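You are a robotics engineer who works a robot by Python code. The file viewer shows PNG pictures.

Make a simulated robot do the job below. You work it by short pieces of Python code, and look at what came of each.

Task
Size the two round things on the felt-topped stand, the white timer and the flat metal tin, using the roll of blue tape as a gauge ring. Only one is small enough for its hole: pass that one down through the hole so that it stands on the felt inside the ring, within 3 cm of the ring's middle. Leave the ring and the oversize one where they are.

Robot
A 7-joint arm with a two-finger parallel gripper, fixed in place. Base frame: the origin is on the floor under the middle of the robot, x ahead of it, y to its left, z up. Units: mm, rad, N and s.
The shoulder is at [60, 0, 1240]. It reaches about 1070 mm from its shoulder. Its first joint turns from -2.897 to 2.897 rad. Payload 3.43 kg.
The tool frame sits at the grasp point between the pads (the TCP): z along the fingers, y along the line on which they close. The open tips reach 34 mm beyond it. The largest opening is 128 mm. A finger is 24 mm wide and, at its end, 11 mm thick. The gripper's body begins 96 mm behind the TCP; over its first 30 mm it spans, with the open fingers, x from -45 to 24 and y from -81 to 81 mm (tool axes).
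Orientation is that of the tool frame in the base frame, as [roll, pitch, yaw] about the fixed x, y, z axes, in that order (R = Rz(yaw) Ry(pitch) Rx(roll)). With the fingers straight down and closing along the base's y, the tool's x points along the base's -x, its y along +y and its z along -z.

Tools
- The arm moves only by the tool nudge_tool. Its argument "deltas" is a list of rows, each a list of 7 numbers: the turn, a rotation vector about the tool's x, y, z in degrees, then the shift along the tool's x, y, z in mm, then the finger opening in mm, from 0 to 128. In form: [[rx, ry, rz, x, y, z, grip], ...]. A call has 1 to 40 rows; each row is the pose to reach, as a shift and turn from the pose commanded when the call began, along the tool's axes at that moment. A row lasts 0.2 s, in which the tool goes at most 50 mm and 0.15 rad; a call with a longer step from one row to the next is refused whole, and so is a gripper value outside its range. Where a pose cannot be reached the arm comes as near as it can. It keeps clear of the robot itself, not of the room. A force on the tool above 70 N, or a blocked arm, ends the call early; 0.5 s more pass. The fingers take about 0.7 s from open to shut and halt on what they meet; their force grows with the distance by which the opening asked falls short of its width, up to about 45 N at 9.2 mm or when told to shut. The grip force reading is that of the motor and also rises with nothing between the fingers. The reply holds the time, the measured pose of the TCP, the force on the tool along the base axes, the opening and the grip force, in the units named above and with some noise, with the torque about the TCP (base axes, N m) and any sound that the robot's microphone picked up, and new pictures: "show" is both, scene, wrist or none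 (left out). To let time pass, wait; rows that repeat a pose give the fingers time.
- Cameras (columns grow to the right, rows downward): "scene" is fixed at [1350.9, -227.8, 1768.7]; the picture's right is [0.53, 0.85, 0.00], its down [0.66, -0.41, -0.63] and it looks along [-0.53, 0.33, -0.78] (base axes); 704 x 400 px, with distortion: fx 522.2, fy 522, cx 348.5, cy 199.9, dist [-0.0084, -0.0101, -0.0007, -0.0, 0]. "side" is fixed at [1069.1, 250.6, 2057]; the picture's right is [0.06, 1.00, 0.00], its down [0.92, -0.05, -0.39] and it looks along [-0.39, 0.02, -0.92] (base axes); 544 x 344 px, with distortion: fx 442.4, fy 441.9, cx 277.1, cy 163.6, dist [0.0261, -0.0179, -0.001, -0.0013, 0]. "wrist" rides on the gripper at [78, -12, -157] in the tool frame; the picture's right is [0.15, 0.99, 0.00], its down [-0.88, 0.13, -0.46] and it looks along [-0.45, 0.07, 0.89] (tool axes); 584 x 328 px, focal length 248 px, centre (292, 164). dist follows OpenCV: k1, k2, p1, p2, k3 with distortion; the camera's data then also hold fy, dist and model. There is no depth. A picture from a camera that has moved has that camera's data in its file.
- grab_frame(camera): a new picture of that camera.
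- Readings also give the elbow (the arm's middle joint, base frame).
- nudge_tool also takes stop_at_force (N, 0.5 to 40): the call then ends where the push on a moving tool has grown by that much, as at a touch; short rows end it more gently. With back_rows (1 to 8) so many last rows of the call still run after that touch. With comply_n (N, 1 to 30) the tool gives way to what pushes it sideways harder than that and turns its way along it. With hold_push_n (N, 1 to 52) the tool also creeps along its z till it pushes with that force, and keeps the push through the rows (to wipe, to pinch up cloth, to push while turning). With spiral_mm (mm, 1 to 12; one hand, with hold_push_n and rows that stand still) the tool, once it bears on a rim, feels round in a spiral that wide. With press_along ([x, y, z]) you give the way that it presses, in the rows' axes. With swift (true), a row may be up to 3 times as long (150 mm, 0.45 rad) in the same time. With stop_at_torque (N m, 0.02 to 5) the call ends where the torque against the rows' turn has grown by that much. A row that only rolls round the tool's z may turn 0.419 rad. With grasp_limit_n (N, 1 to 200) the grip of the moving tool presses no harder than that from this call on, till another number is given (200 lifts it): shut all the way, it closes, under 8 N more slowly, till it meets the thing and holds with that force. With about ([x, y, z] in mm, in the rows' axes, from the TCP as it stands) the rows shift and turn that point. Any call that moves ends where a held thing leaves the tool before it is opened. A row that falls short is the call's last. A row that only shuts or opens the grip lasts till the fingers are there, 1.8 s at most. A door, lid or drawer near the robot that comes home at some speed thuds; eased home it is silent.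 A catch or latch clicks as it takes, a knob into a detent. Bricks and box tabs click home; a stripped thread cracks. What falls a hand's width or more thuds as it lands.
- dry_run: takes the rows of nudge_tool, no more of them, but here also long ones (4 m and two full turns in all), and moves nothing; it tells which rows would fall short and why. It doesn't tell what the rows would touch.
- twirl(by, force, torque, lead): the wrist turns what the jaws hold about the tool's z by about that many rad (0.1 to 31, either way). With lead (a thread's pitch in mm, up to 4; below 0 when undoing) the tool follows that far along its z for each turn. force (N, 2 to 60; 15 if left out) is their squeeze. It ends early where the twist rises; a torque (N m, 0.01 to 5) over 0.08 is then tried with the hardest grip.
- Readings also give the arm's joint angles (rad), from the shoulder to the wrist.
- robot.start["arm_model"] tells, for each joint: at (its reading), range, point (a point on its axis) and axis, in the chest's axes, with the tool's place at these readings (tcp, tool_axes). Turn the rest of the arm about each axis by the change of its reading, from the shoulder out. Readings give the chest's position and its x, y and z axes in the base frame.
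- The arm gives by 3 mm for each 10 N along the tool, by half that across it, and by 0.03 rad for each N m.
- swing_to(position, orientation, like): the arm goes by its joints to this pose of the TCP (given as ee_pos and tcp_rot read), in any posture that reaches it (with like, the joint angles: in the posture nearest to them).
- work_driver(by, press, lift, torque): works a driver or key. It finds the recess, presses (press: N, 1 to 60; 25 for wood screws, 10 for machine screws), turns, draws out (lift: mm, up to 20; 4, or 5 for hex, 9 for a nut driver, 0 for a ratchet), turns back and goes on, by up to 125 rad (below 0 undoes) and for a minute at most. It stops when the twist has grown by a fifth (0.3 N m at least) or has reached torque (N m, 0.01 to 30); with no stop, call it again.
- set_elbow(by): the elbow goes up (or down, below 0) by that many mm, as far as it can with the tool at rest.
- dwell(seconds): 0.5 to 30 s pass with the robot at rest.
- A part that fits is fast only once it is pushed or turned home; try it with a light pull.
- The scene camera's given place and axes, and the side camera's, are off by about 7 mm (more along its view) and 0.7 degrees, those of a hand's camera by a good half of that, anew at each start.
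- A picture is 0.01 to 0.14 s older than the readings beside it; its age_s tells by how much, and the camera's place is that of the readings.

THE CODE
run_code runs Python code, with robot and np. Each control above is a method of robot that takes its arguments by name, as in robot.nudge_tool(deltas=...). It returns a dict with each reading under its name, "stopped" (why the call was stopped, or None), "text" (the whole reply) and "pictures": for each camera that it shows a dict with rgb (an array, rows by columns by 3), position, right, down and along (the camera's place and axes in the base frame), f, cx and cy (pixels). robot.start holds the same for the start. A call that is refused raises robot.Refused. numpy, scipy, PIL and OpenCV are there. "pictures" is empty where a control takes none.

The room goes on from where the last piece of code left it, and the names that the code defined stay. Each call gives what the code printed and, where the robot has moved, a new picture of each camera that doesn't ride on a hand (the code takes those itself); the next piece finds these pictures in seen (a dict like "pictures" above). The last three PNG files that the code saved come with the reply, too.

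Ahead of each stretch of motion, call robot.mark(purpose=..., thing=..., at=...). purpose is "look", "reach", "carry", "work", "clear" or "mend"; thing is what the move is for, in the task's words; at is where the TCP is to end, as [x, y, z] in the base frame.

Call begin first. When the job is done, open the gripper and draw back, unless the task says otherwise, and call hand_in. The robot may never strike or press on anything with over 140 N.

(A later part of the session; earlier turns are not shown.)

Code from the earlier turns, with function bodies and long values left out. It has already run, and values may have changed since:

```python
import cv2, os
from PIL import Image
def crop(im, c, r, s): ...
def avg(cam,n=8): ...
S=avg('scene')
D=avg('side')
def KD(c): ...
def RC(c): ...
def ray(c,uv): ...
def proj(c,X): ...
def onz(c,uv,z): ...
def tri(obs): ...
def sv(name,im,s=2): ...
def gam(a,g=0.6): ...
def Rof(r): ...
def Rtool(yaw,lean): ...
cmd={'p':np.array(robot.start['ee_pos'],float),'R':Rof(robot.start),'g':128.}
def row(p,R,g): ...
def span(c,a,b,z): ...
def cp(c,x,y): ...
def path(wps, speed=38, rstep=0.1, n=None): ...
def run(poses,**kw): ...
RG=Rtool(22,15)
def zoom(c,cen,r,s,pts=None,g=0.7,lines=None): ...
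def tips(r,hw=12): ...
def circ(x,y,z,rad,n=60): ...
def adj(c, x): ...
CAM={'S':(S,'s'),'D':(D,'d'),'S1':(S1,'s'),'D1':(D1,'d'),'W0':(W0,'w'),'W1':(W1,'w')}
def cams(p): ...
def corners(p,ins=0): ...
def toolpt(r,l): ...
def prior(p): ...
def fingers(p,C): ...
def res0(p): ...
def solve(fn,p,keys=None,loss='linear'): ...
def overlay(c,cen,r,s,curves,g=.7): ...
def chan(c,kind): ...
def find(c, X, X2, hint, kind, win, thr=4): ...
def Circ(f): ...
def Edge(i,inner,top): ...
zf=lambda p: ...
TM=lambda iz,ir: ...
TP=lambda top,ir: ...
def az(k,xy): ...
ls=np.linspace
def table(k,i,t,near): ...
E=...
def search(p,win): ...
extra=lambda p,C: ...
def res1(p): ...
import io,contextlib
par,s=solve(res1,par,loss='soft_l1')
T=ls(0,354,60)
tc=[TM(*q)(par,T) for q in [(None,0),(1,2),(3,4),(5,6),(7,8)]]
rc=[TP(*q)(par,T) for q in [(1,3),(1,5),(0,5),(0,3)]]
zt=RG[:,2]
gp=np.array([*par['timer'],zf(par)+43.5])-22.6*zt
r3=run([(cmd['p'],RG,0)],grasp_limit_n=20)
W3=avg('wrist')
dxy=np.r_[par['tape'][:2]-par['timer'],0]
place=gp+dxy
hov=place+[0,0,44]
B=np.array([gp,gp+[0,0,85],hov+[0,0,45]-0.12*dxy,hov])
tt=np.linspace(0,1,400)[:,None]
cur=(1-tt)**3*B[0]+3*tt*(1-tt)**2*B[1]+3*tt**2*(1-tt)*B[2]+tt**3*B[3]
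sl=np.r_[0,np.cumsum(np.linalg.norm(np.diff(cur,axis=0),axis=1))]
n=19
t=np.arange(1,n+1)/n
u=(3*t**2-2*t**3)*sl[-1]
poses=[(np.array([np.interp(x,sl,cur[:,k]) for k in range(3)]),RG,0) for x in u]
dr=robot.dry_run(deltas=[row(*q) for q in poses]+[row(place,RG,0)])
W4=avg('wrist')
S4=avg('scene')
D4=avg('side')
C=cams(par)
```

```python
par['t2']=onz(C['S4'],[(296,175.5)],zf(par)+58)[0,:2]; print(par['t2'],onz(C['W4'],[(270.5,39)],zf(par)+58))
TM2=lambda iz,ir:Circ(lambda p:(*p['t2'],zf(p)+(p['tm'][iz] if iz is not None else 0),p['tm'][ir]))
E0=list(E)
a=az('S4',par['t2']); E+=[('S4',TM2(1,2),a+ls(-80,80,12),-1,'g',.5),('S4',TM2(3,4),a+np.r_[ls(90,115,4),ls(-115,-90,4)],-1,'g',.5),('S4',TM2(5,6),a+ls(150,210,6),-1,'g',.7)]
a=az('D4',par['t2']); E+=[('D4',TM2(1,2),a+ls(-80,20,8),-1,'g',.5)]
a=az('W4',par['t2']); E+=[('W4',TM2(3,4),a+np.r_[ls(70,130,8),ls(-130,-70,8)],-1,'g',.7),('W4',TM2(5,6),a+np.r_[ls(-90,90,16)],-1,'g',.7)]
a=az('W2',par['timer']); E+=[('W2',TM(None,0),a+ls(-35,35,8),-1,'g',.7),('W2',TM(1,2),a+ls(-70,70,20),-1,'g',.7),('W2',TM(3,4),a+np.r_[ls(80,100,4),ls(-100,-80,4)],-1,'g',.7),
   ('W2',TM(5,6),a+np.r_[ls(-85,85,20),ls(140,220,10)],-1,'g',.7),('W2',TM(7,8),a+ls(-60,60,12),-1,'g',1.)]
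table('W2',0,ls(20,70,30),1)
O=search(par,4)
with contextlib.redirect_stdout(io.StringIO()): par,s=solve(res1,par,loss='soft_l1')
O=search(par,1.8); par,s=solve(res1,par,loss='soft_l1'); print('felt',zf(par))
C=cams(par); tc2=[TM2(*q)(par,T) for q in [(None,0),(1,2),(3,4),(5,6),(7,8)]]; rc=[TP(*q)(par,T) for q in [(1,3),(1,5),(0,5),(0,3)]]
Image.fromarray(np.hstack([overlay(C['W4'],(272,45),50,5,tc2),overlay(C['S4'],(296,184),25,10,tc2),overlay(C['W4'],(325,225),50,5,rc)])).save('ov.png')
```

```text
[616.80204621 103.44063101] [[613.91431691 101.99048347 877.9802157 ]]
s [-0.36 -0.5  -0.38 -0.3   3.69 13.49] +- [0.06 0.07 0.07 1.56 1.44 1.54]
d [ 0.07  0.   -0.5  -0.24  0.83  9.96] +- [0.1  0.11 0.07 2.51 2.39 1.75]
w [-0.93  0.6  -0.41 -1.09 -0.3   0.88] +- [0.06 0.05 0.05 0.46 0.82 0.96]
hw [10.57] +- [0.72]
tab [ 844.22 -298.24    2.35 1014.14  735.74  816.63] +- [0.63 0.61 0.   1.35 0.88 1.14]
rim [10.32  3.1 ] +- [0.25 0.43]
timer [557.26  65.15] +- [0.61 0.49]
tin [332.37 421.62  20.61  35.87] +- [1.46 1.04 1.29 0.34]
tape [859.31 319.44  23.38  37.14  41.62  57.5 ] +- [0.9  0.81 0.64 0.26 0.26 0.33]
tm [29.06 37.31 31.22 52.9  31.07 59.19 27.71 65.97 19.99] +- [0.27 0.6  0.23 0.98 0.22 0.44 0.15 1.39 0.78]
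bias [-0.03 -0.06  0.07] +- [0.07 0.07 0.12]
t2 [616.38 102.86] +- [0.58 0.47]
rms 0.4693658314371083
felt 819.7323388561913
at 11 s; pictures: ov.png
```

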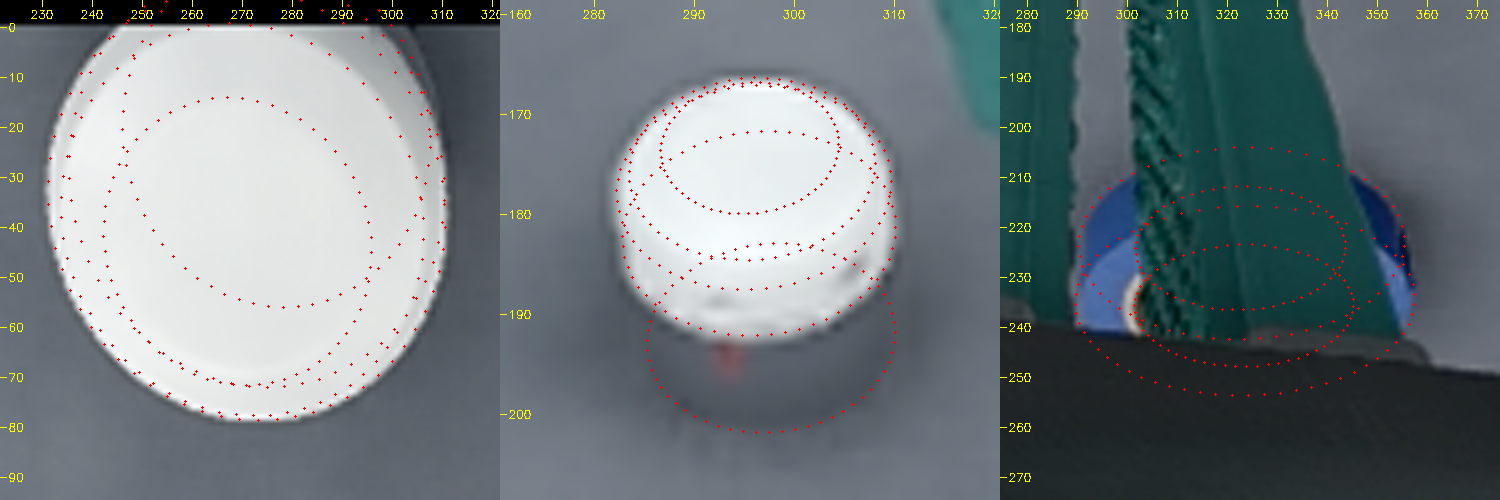

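```python
gp2=np.array([*par['t2'],zf(par)+41.5])-22.6*zt
ab=gp2+[0,0,56]
p0=cmd['p'].copy()
B=np.array([p0,ab+[0,0,14],ab+[0,0,10],ab,gp2])
from math import comb
def bez(B,n,R,g):
    B=np.array(B); m=len(B)-1; tt=np.linspace(0,1,600)[:,None]
    cur=sum(comb(m,i)*tt**i*(1-tt)**(m-i)*B[i] for i in range(m+1))
    sl=np.r_[0,np.cumsum(np.linalg.norm(np.diff(cur,axis=0),axis=1))]
    t=np.arange(1,n+1)/n; u=(3*t**2-2*t**3)*sl[-1]
    return [(np.array([np.interp(x,sl,cur[:,k]) for k in range(3)]),R,g) for x in u]
poses=bez(B,13,RG,86)
print((np.array([p[0] for p in poses])-gp2).round(1))
robot.mark(purpose='mend',thing='white timer',at=list(map(float,gp2)))
r5=run(poses,grasp_limit_n=200)
W5=avg('wrist'); S5=avg('scene'); CAM.update(W5=(W5,'w'),S5=(S5,'s')); C=cams(par)
Image.fromarray(np.hstack([overlay(C['W5'],(294,160),80,5,tc2),overlay(C['S5'],(296,174),40,10,tc2)])).save('ov.png')
print(gp2)
```

```text
[[45.7 50.  69.1]
 [41.6 45.6 69.1]
 [35.4 38.8 69.2]
 [27.5 30.1 69. ]
 [18.5 20.2 68.4]
 [ 8.9  9.7 66.2]
 [ 1.6  1.8 56.8]
 [ 0.2  0.2 42.5]
 [ 0.   0.  29.1]
 [ 0.   0.  17.4]
 [ 0.   0.   8.2]
 [ 0.   0.   2.2]
 [ 0.   0.   0. ]]
time: 13.8
ee_pos: [611.8, 101.6, 882.7]
tcp_rot: [-3.141, 0.267, -2.756]
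contact_force: [-0.1, 0.2, -1.0]
moment: [0.01, 0.0, 0.02]
grip_width: 86.1
gripper_force: 0.0
joint angles: [0.805, 1.19, -1.576, 2.014, 1.033, -1.538, 0.784]
elbow: [367.2, -264.9, 1079.3]
joints allow a turn about the tool's z of: [2.618, -4.014]
chest position: [59.4, -0.8, 1239.1]
chest axes: [[1.0, -0.0007, 0.0001], [0.0007, 1.0, 0.0], [-0.0001, 0.0, 1.0]]
[610.9520027  100.66916287 883.06226253]
at 14 s; pictures: scene, side, ov.png
```

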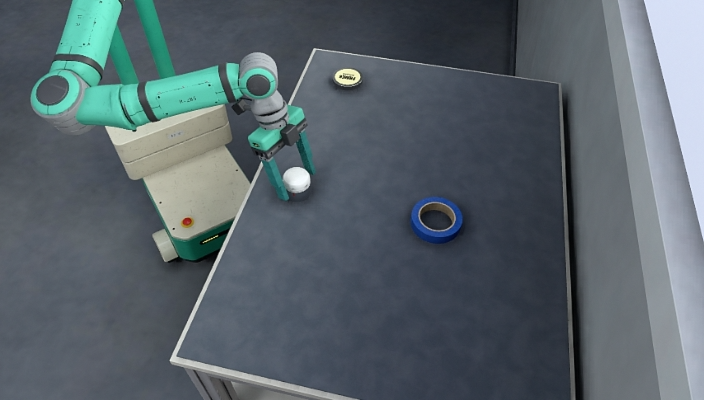

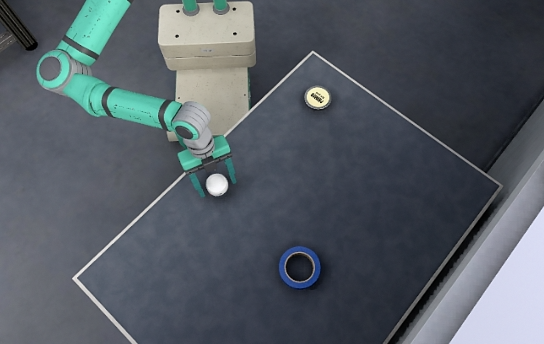

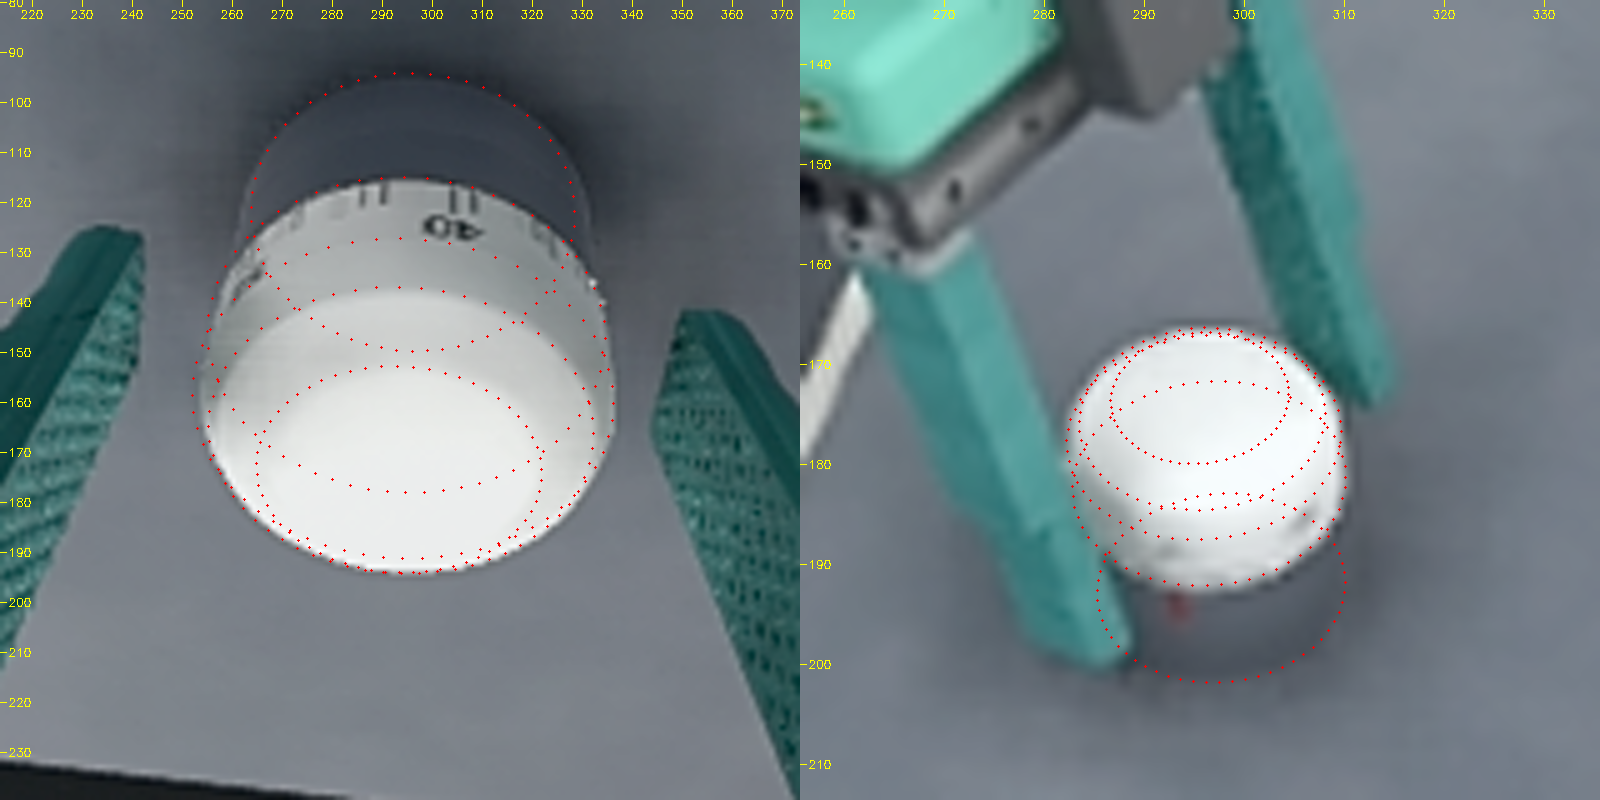

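```python
r6=run([(cmd['p'],RG,0)])
W6=avg('wrist',4)
up=gp2+[0,0,18]
robot.mark(purpose='carry',thing='white timer',at=list(map(float,up)))
r7=run(path([(up,RG,0)],n=4))
W7=avg('wrist',4); W7b=avg('wrist',4)
Image.fromarray(np.hstack([zoom(w,(294,143),62,4) for w in (W6,W7,W7b)])).save('ov.png')
def shift(a,b,box=(280,112,325,135)):
    x0,y0,x1,y1=box; A=cv2.resize(a['rgb'].mean(2).astype(np.float32),None,fx=5,fy=5,interpolation=cv2.INTER_CUBIC);Bm=cv2.resize(b['rgb'].mean(2).astype(np.float32),None,fx=5,fy=5,interpolation=cv2.INTER_CUBIC)
    m=cv2.matchTemplate(Bm[5*y0-100:5*y1+100,5*x0-100:5*x1+100],A[5*y0:5*y1,5*x0:5*x1],cv2.TM_CCOEFF_NORMED); _,v,_,l=cv2.minMaxLoc(m)
    return (l[0]-100)/5,(l[1]-100)/5,round(v,2)
print(shift(W5,W6),shift(W6,W7),shift(W6,W7b))
```

```text
time: 14.8
ee_pos: [610.3, 99.0, 882.2]
tcp_rot: [-3.139, 0.267, -2.754]
contact_force: [0.2, 0.2, 0.5]
mean force: [0.11, 0.39, 0.26]
moment: [0.0, -0.02, -0.01]
grip_width: 60.8
gripper_force: 45.0
joint angles: [0.808, 1.19, -1.576, 2.016, 1.031, -1.539, 0.782]
elbow: [369.0, -263.9, 1078.6]
joints allow a turn about the tool's z of: [2.618, -4.014]
chest position: [59.6, -0.8, 1239.1]
chest axes: [[1.0, -0.0001, 0.0001], [0.0001, 1.0, 0.0], [-0.0001, 0.0, 1.0]]
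time: 16.1
ee_pos: [611.6, 99.8, 901.9]
tcp_rot: [-3.139, 0.267, -2.756]
contact_force: [0.5, -0.7, -1.5]
moment: [-0.02, 0.0, 0.0]
grip_width: 60.8
gripper_force: 44.7
joint angles: [0.803, 1.21, -1.543, 2.023, 1.061, -1.564, 0.785]
elbow: [371.6, -264.7, 1088.8]
joints allow a turn about the tool's z of: [2.443, -4.014]
chest position: [59.3, -0.8, 1239.1]
chest axes: [[1.0, 0.0007, 0.0], [-0.0007, 1.0, 0.0], [0.0, 0.0, 1.0]]
(-0.6, 0.0, 0.99) (0.0, 0.0, 1.0) (0.0, 0.0, 1.0)
at 16 s; pictures: scene, side, ov.png
```

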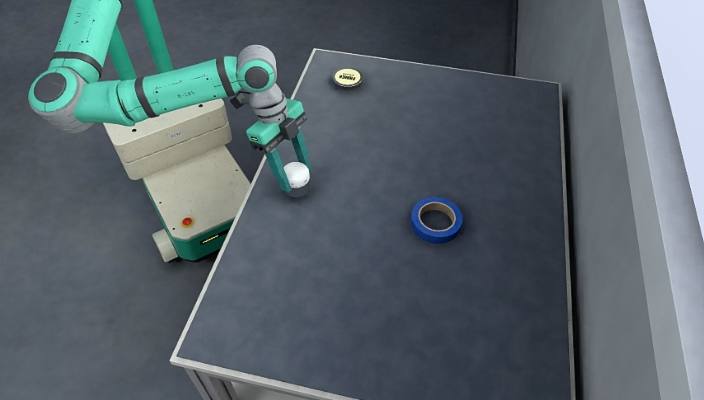

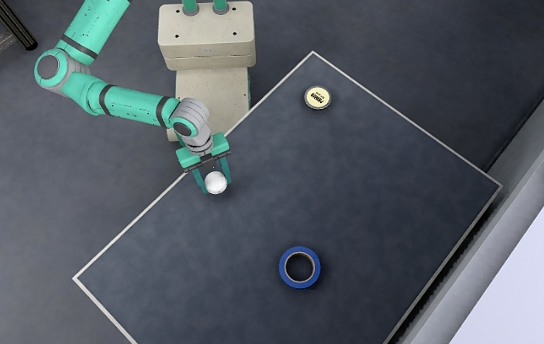

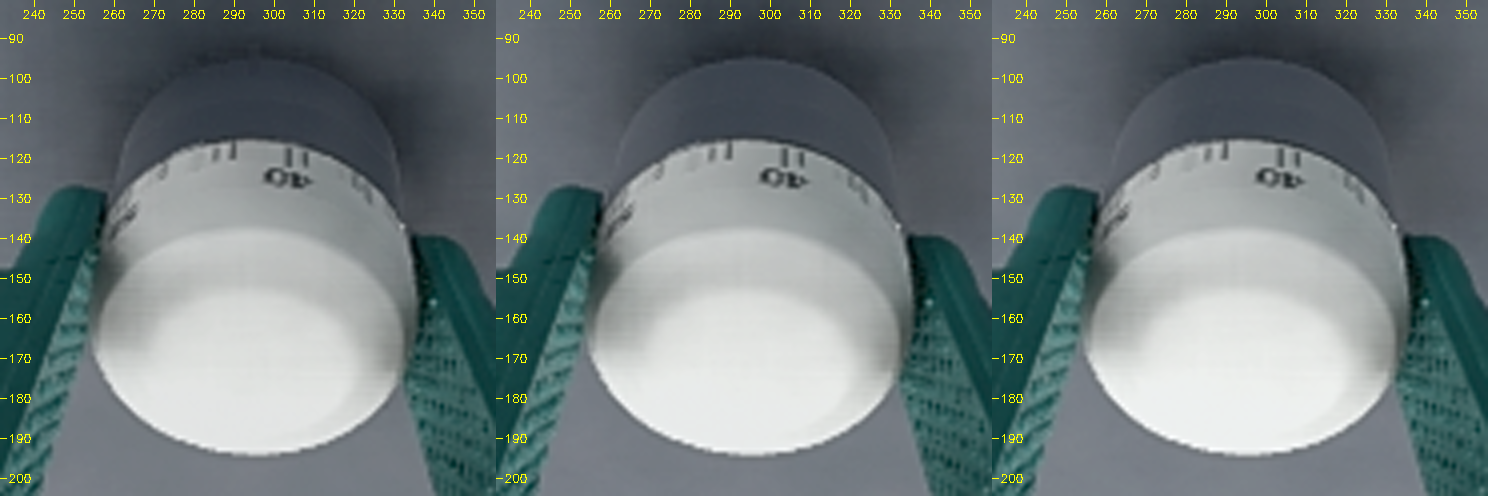

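```python
dxy=np.r_[par['tape'][:2]-par['t2'],0]
place=gp2+dxy; hov=place+[0,0,42]
poses=bez([up,up+[0,0,30]+.05*dxy,hov+[0,0,12]-.2*dxy,hov],18,RG,0)
dr=robot.dry_run(deltas=[row(*q) for q in poses]+[row(place,RG,0)]); print(dr['text'])
if 'every row' in dr['text']:
    robot.mark(purpose='carry',thing='white timer',at=list(map(float,hov)))
    r8=run(poses); print(hov)
    W8=avg('wrist'); S8=avg('scene'); D8=avg('side')
    CAM.update(W8=(W8,'w'),S8=(S8,'s'),D8=(D8,'d')); C=cams(par)
    sh=hov-gp2; tc8=[X+sh for X in tc2]
    print(shift(W6,W8))
    Image.fromarray(np.hstack([overlay(C['W8'],(294,130),80,5,tc8+rc),overlay(C['S8'],(437,205),40,10,tc8+rc)])).save('ov.png')
    Image.fromarray(np.hstack([zoom(C['W8'],(294,130),80,5),overlay(C['D8'],(300,267),40,10,tc8[:3])])).save('ov2.png')
```

```text
every row is in reach
time: 20.2
ee_pos: [851.8, 318.6, 926.3]
tcp_rot: [-3.139, 0.267, -2.754]
contact_force: [0.1, 0.1, -1.2]
moment: [0.0, 0.01, -0.02]
grip_width: 60.8
gripper_force: 44.9
joint angles: [-0.03, 1.384, -1.326, 0.766, 1.162, -1.354, 0.393]
elbow: [486.0, 53.0, 1169.4]
joints allow a turn about the tool's z of: [2.618, -3.316]
chest position: [59.0, 0.5, 1240.0]
chest axes: [[1.0, 0.0012, 0.0], [-0.0012, 1.0, -0.0001], [0.0, 0.0001, 1.0]]
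[853.89053857 317.2490347  925.06226253]
(0.0, 0.2, 0.99)
at 20 s; pictures: scene, side, ov.png, ov2.png
```

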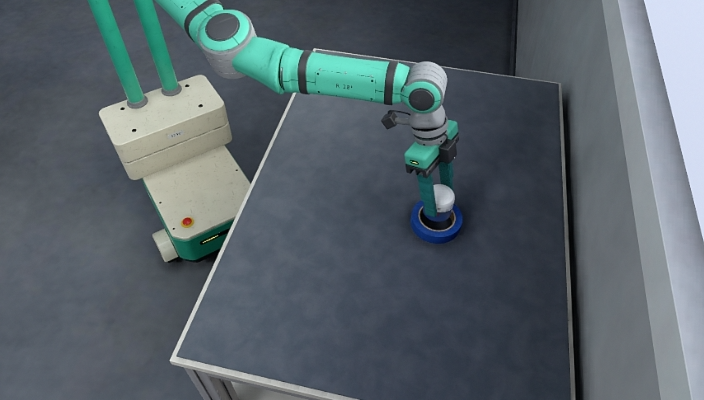

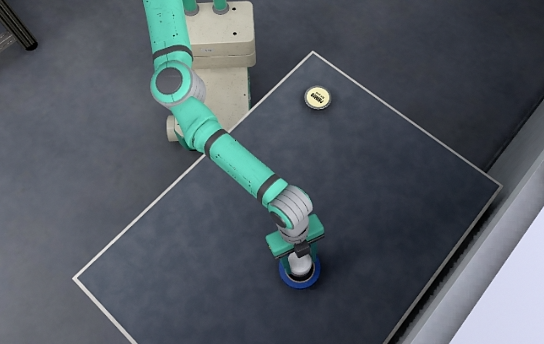

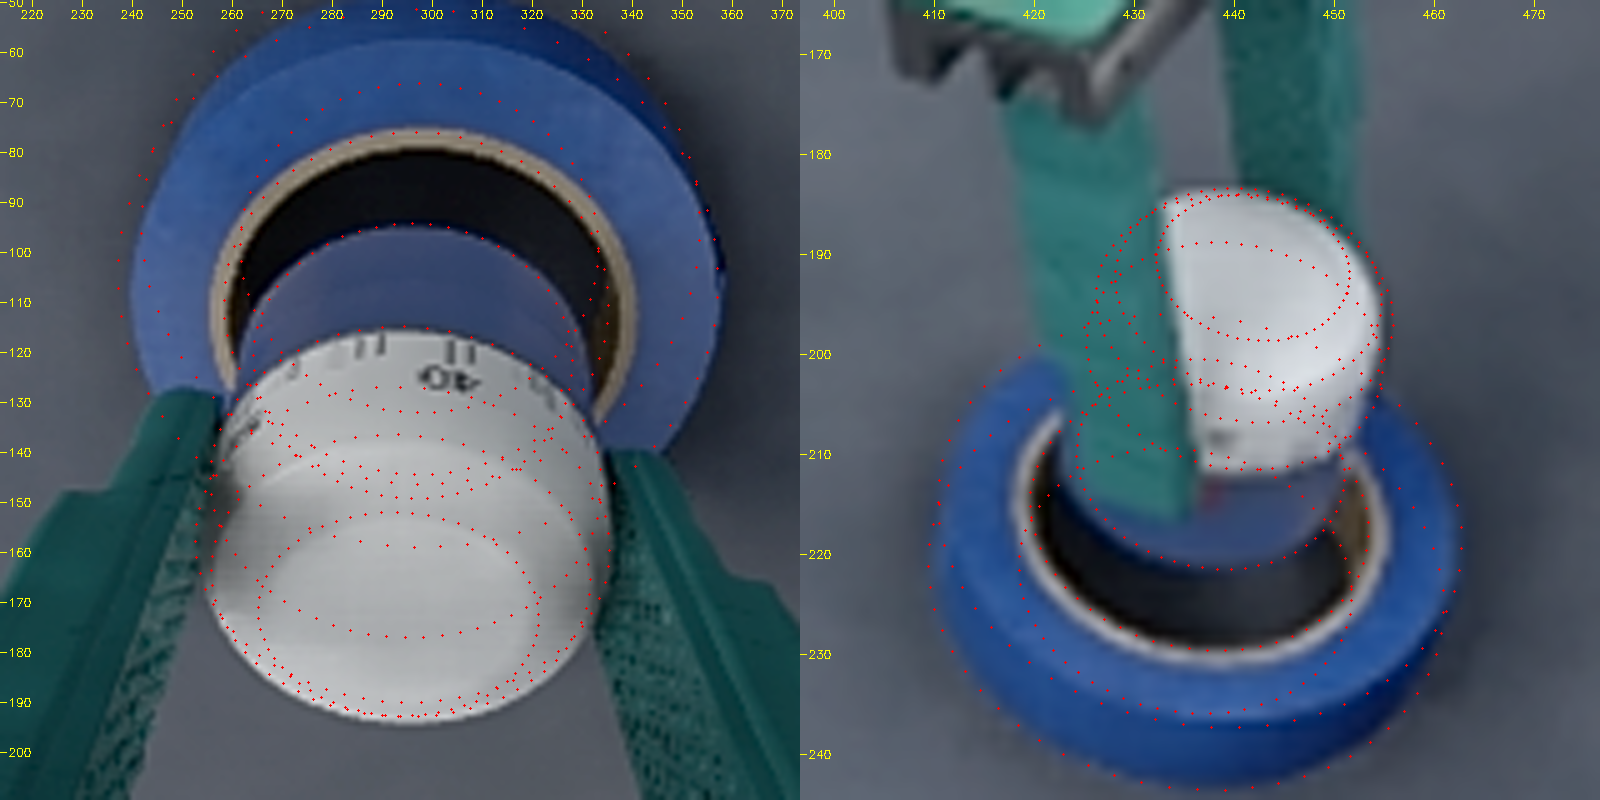

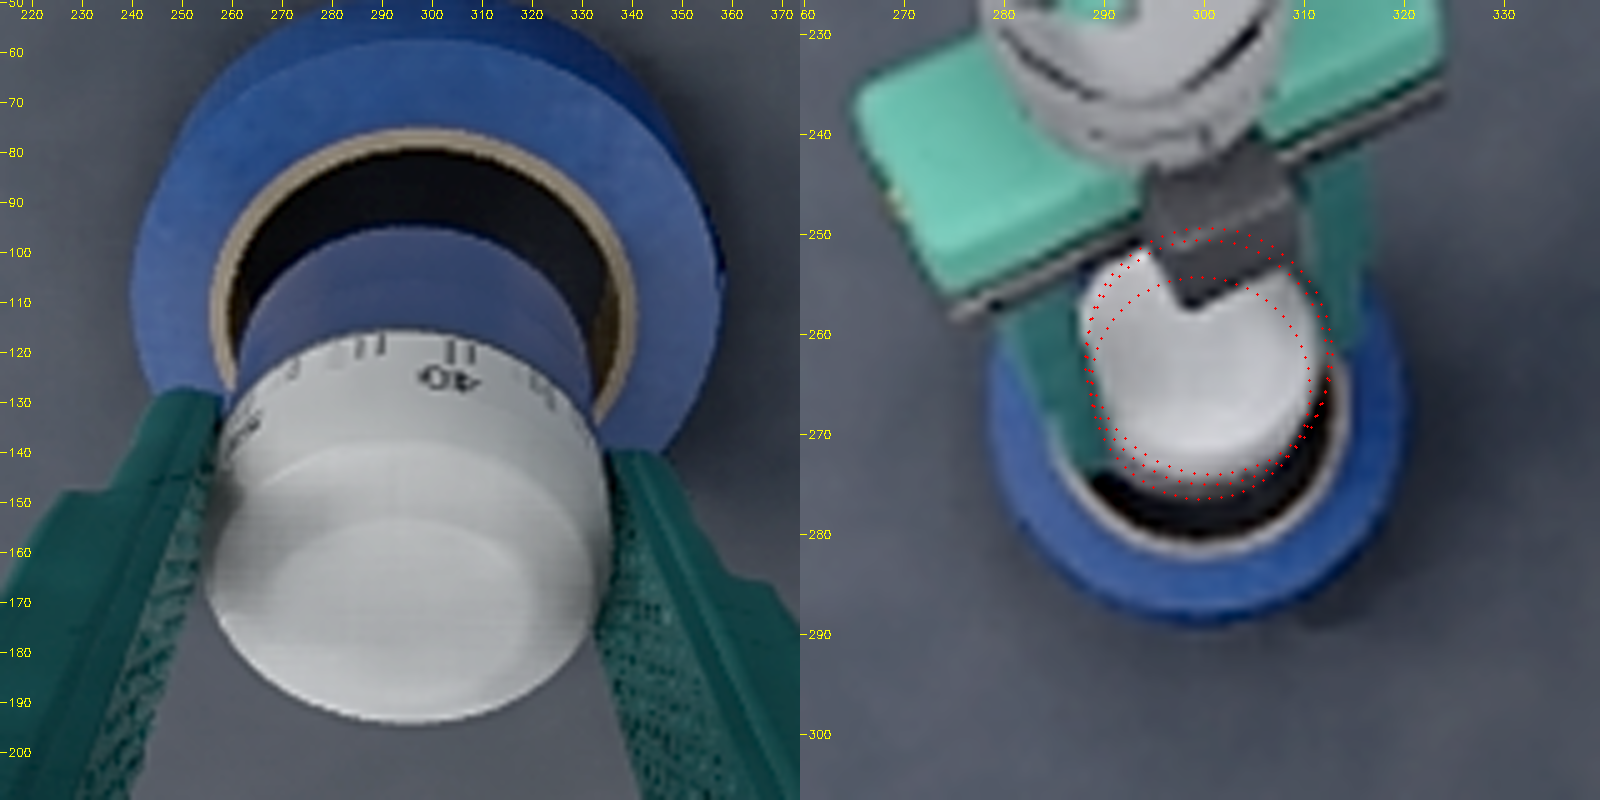

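```python
c=C['W8']
q={'ring':np.array([860.,321,38,41.5,57]),'t':np.r_[par['tape'][:2],42.]}
ztop=zf(par)+24
RC_=lambda i:Circ(lambda p:(*p['ring'][:2],ztop,p['ring'][i]))
TH=lambda iz,ir:Circ(lambda p:(*p['t'][:2],zf(par)+p['t'][2]+(par['tm'][iz] if iz is not None else 0),par['tm'][ir]))
a=az('W8',par['tape'])
EE=[(RC_(2),a+ls(-95,95,24),1),(RC_(3),a+ls(-100,100,24),-1),(RC_(4),a+ls(-50,70,16),-1),
 (TH(None,0),a+ls(-35,35,8),-1),(TH(1,2),a+ls(-70,70,20),-1),(TH(5,6),a+ls(125,235,12),-1)]
for win in(4,1.5):
    OO=[]
    for F,t,sg in EE:
        uv,n,ok=find(c,F(q,t),F(q,t+.1),F(q,t,sg*1.),'g',win,2.5); OO.append((F,t[ok],uv[ok],n[ok]))
    q,s=solve(lambda p:np.concatenate([np.sum((proj(c,F(p,t))-uv)*n,1) for F,t,uv,n in OO]+[[(p['t'][2]-43)/1.]]),q,loss='soft_l1')
off=q['ring'][:2]-q['t'][:2]; print(off)
```

```text
ring [861.6  322.22  38.17  41.55  56.84] +- [0.33 0.23 0.28 0.28 0.39]
t [859.04 319.72  43.4 ] +- [0.37 0.28 0.56]
rms 0.9214054403836879
ring [861.61 322.34  38.23  41.61  56.66] +- [0.32 0.22 0.28 0.28 0.35]
t [859.02 319.69  43.44] +- [0.38 0.28 0.57]
rms 0.16626719551883812
[2.58115754 2.64822193]
at 20 s; pictures: none, as the robot has not moved
```

```python
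o3=np.array([2.3,2.2,0]); end=place+o3+[0,0,-3.5]
poses=[(hov+o3*f+[0,0,-d],RG,0) for f,d in [(.4,2),(.8,6),(1,11),(1,16),(1,21),(1,26),(1,31),(1,35),(1,38),(1,40),(1,41.5),(1,42.5),(1,43.5),(1,44.5),(1,45.5)]]
robot.mark(purpose='carry',thing='white timer',at=list(map(float,place+o3)))
r9=run(poses,stop_at_force=4)
W9=avg('wrist'); S9=avg('scene'); D9=avg('side')
print(shift(W6,W9))
Image.fromarray(np.hstack([zoom(W9,(294,135),80,4),zoom(S9,(437,212),32,10),zoom(D9,(300,267),32,10)])).save('ov.png')
```

```text
time: 23.8
ee_pos: [856.1, 319.4, 883.0]
tcp_rot: [-3.139, 0.267, -2.756]
contact_force: [-0.6, 0.0, -0.4]
moment: [0.02, -0.01, -0.06]
grip_width: 60.8
gripper_force: 44.7
joint angles: [-0.066, 1.349, -1.358, 0.681, 1.173, -1.279, 0.358]
elbow: [483.3, 68.3, 1153.6]
joints allow a turn about the tool's z of: [2.618, -3.316]
chest position: [59.4, 0.4, 1240.0]
chest axes: [[1.0, -0.0001, 0.0], [0.0001, 1.0, -0.0001], [0.0, 0.0001, 1.0]]
stopped in row 15: the force on the tool changed by as much as was asked; the commanded pose now lies on the row's line, as far along as the tool got
(0.0, 0.2, 0.99)
at 24 s; pictures: scene, side, ov.png
```

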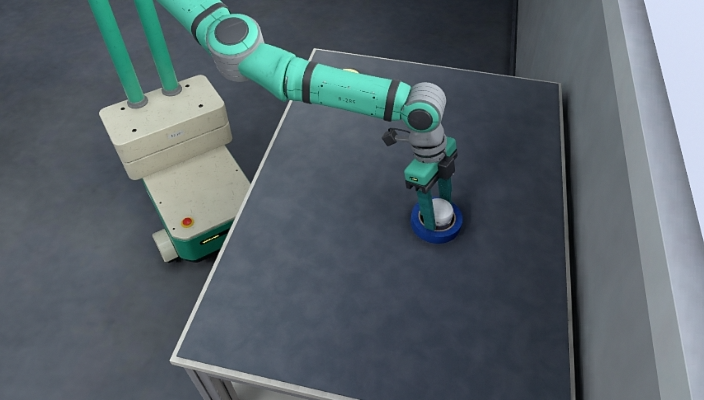

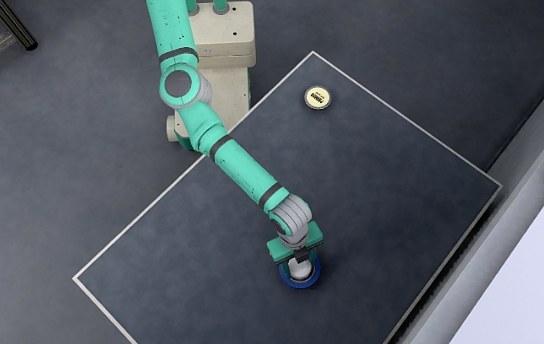

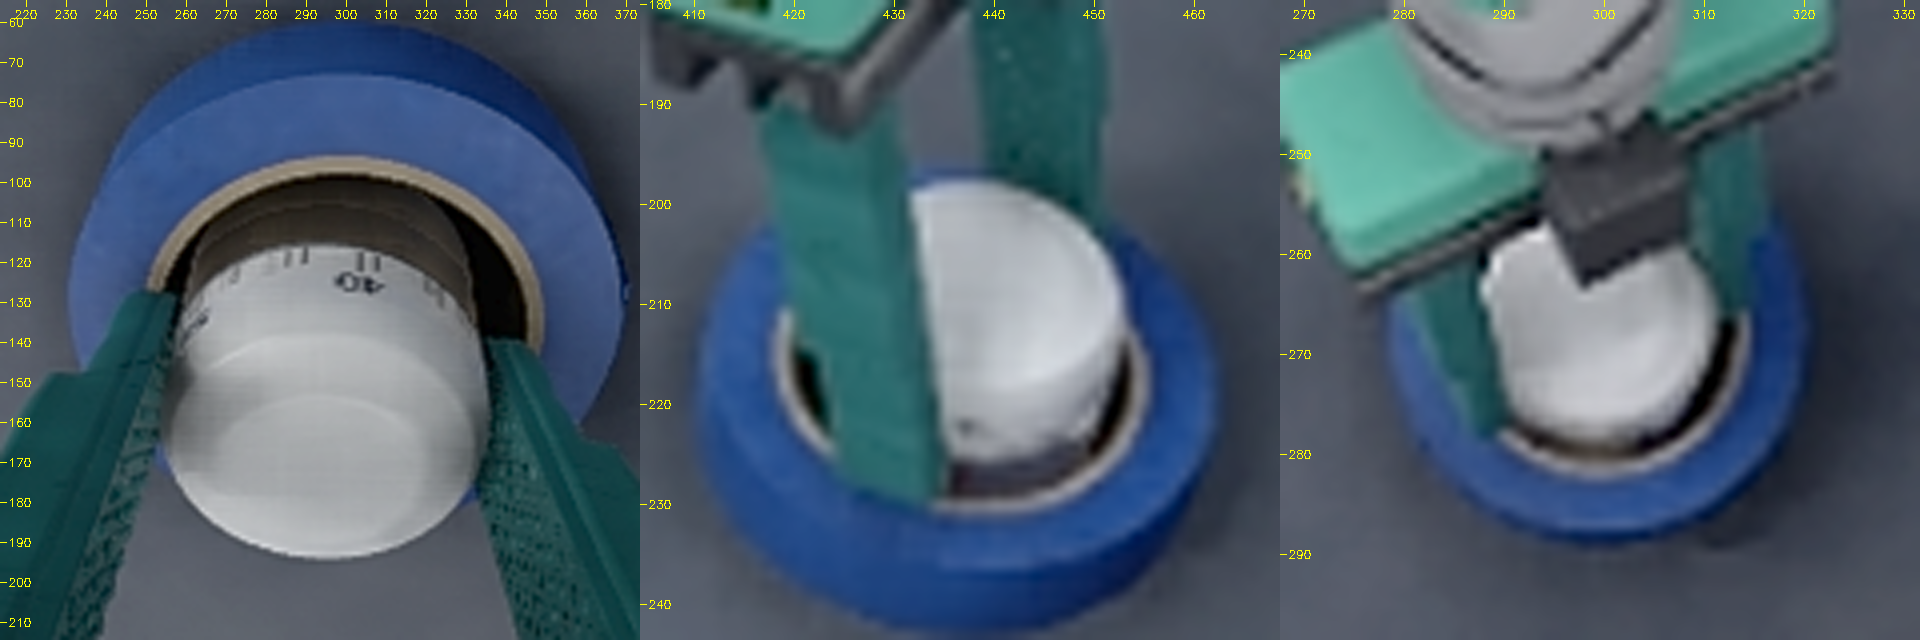

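```python
p0=cmd['p'].copy(); Rc=cmd['R']; away=p0+[-60,-25,125]
robot.mark(purpose='clear',thing='white timer',at=list(map(float,away)))
poses=[(p0,Rc,84)]+bez([p0,p0+[0,0,55],away],8,Rc,84)
r10=run(poses)
W10=avg('wrist'); S10=avg('scene'); D10=avg('side')
CAM.update(W10=(W10,'w'),S10=(S10,'s'),D10=(D10,'d')); C=cams(par)
tcf=[X+dxy for X in tc2]
Image.fromarray(np.hstack([zoom(W10,(294,130),64,4),overlay(C['S10'],(437,214),32,8,tcf[1:3]+rc[:2]),overlay(C['D10'],(300,267),32,8,tcf[1:3]+rc[:2])])).save('ov.png')
print('tin',shift(S,S10,(330,65,365,92)),shift(D,D10,(302,82,334,114)),'ring',shift(S,S10,(410,231,464,247)))
```

```text
time: 26.3
ee_pos: [797.0, 294.7, 1008.6]
tcp_rot: [-3.139, 0.269, -2.756]
contact_force: [-0.1, -0.3, 0.1]
moment: [-0.02, 0.02, -0.01]
grip_width: 83.8
gripper_force: 0.0
joint angles: [0.154, 1.436, -1.319, 1.18, 1.196, -1.527, 0.593]
elbow: [492.9, -28.3, 1192.3]
joints allow a turn about the tool's z of: [3.491, -3.491]
chest position: [59.4, 0.4, 1240.0]
chest axes: [[1.0, -0.0001, 0.0], [0.0001, 1.0, 0.0], [0.0, 0.0, 1.0]]
tin (-0.2, 0.0, 0.92) (0.0, 0.0, 1.0) ring (-0.4, 0.2, 0.96)
at 26 s; pictures: scene, side, ov.png
```

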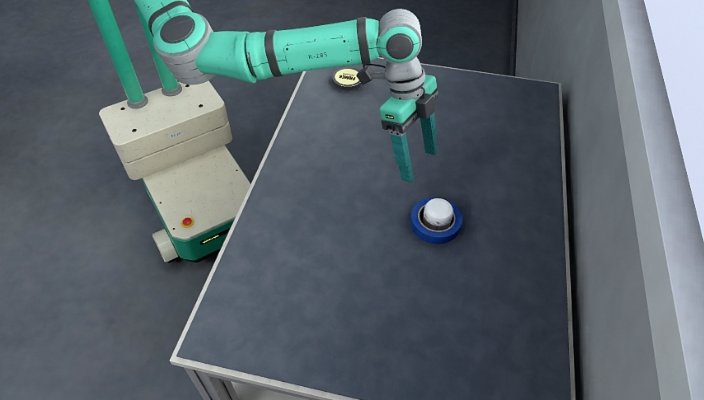

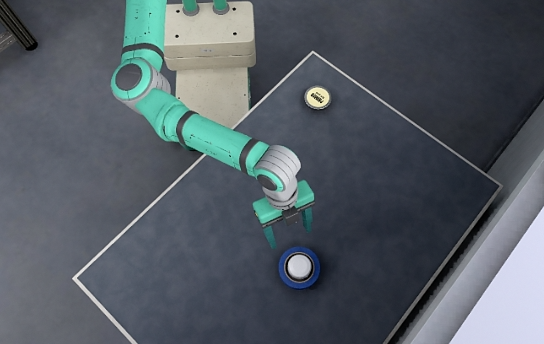

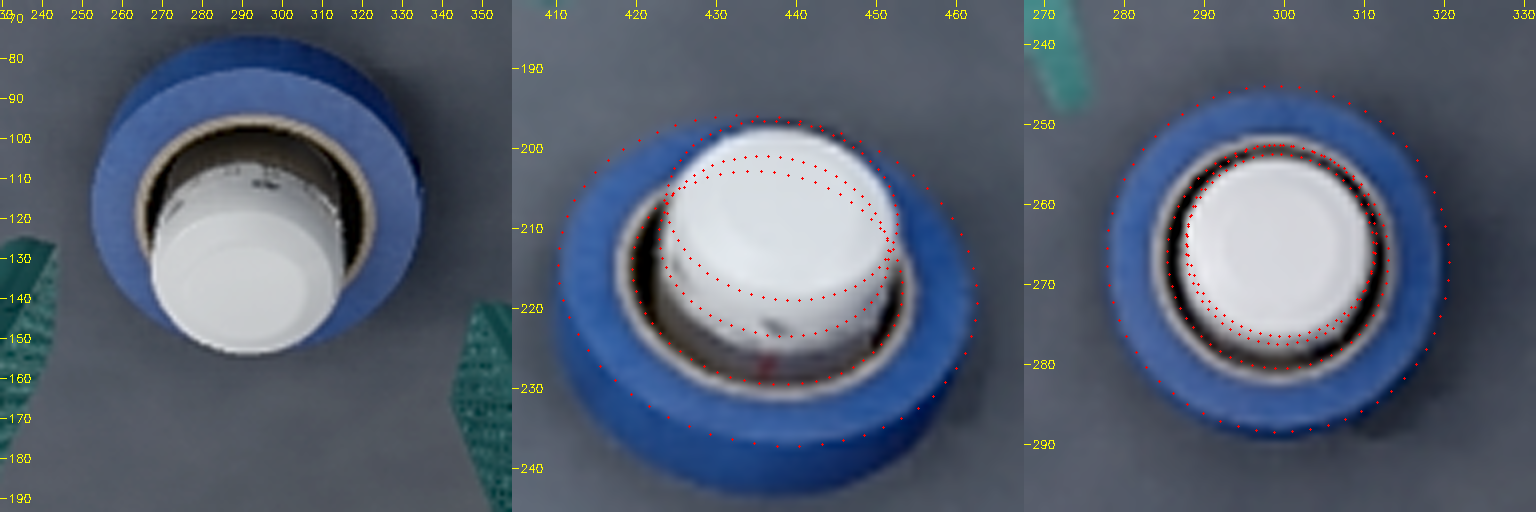

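Request:
hand_in()

```text
Handed in.
```

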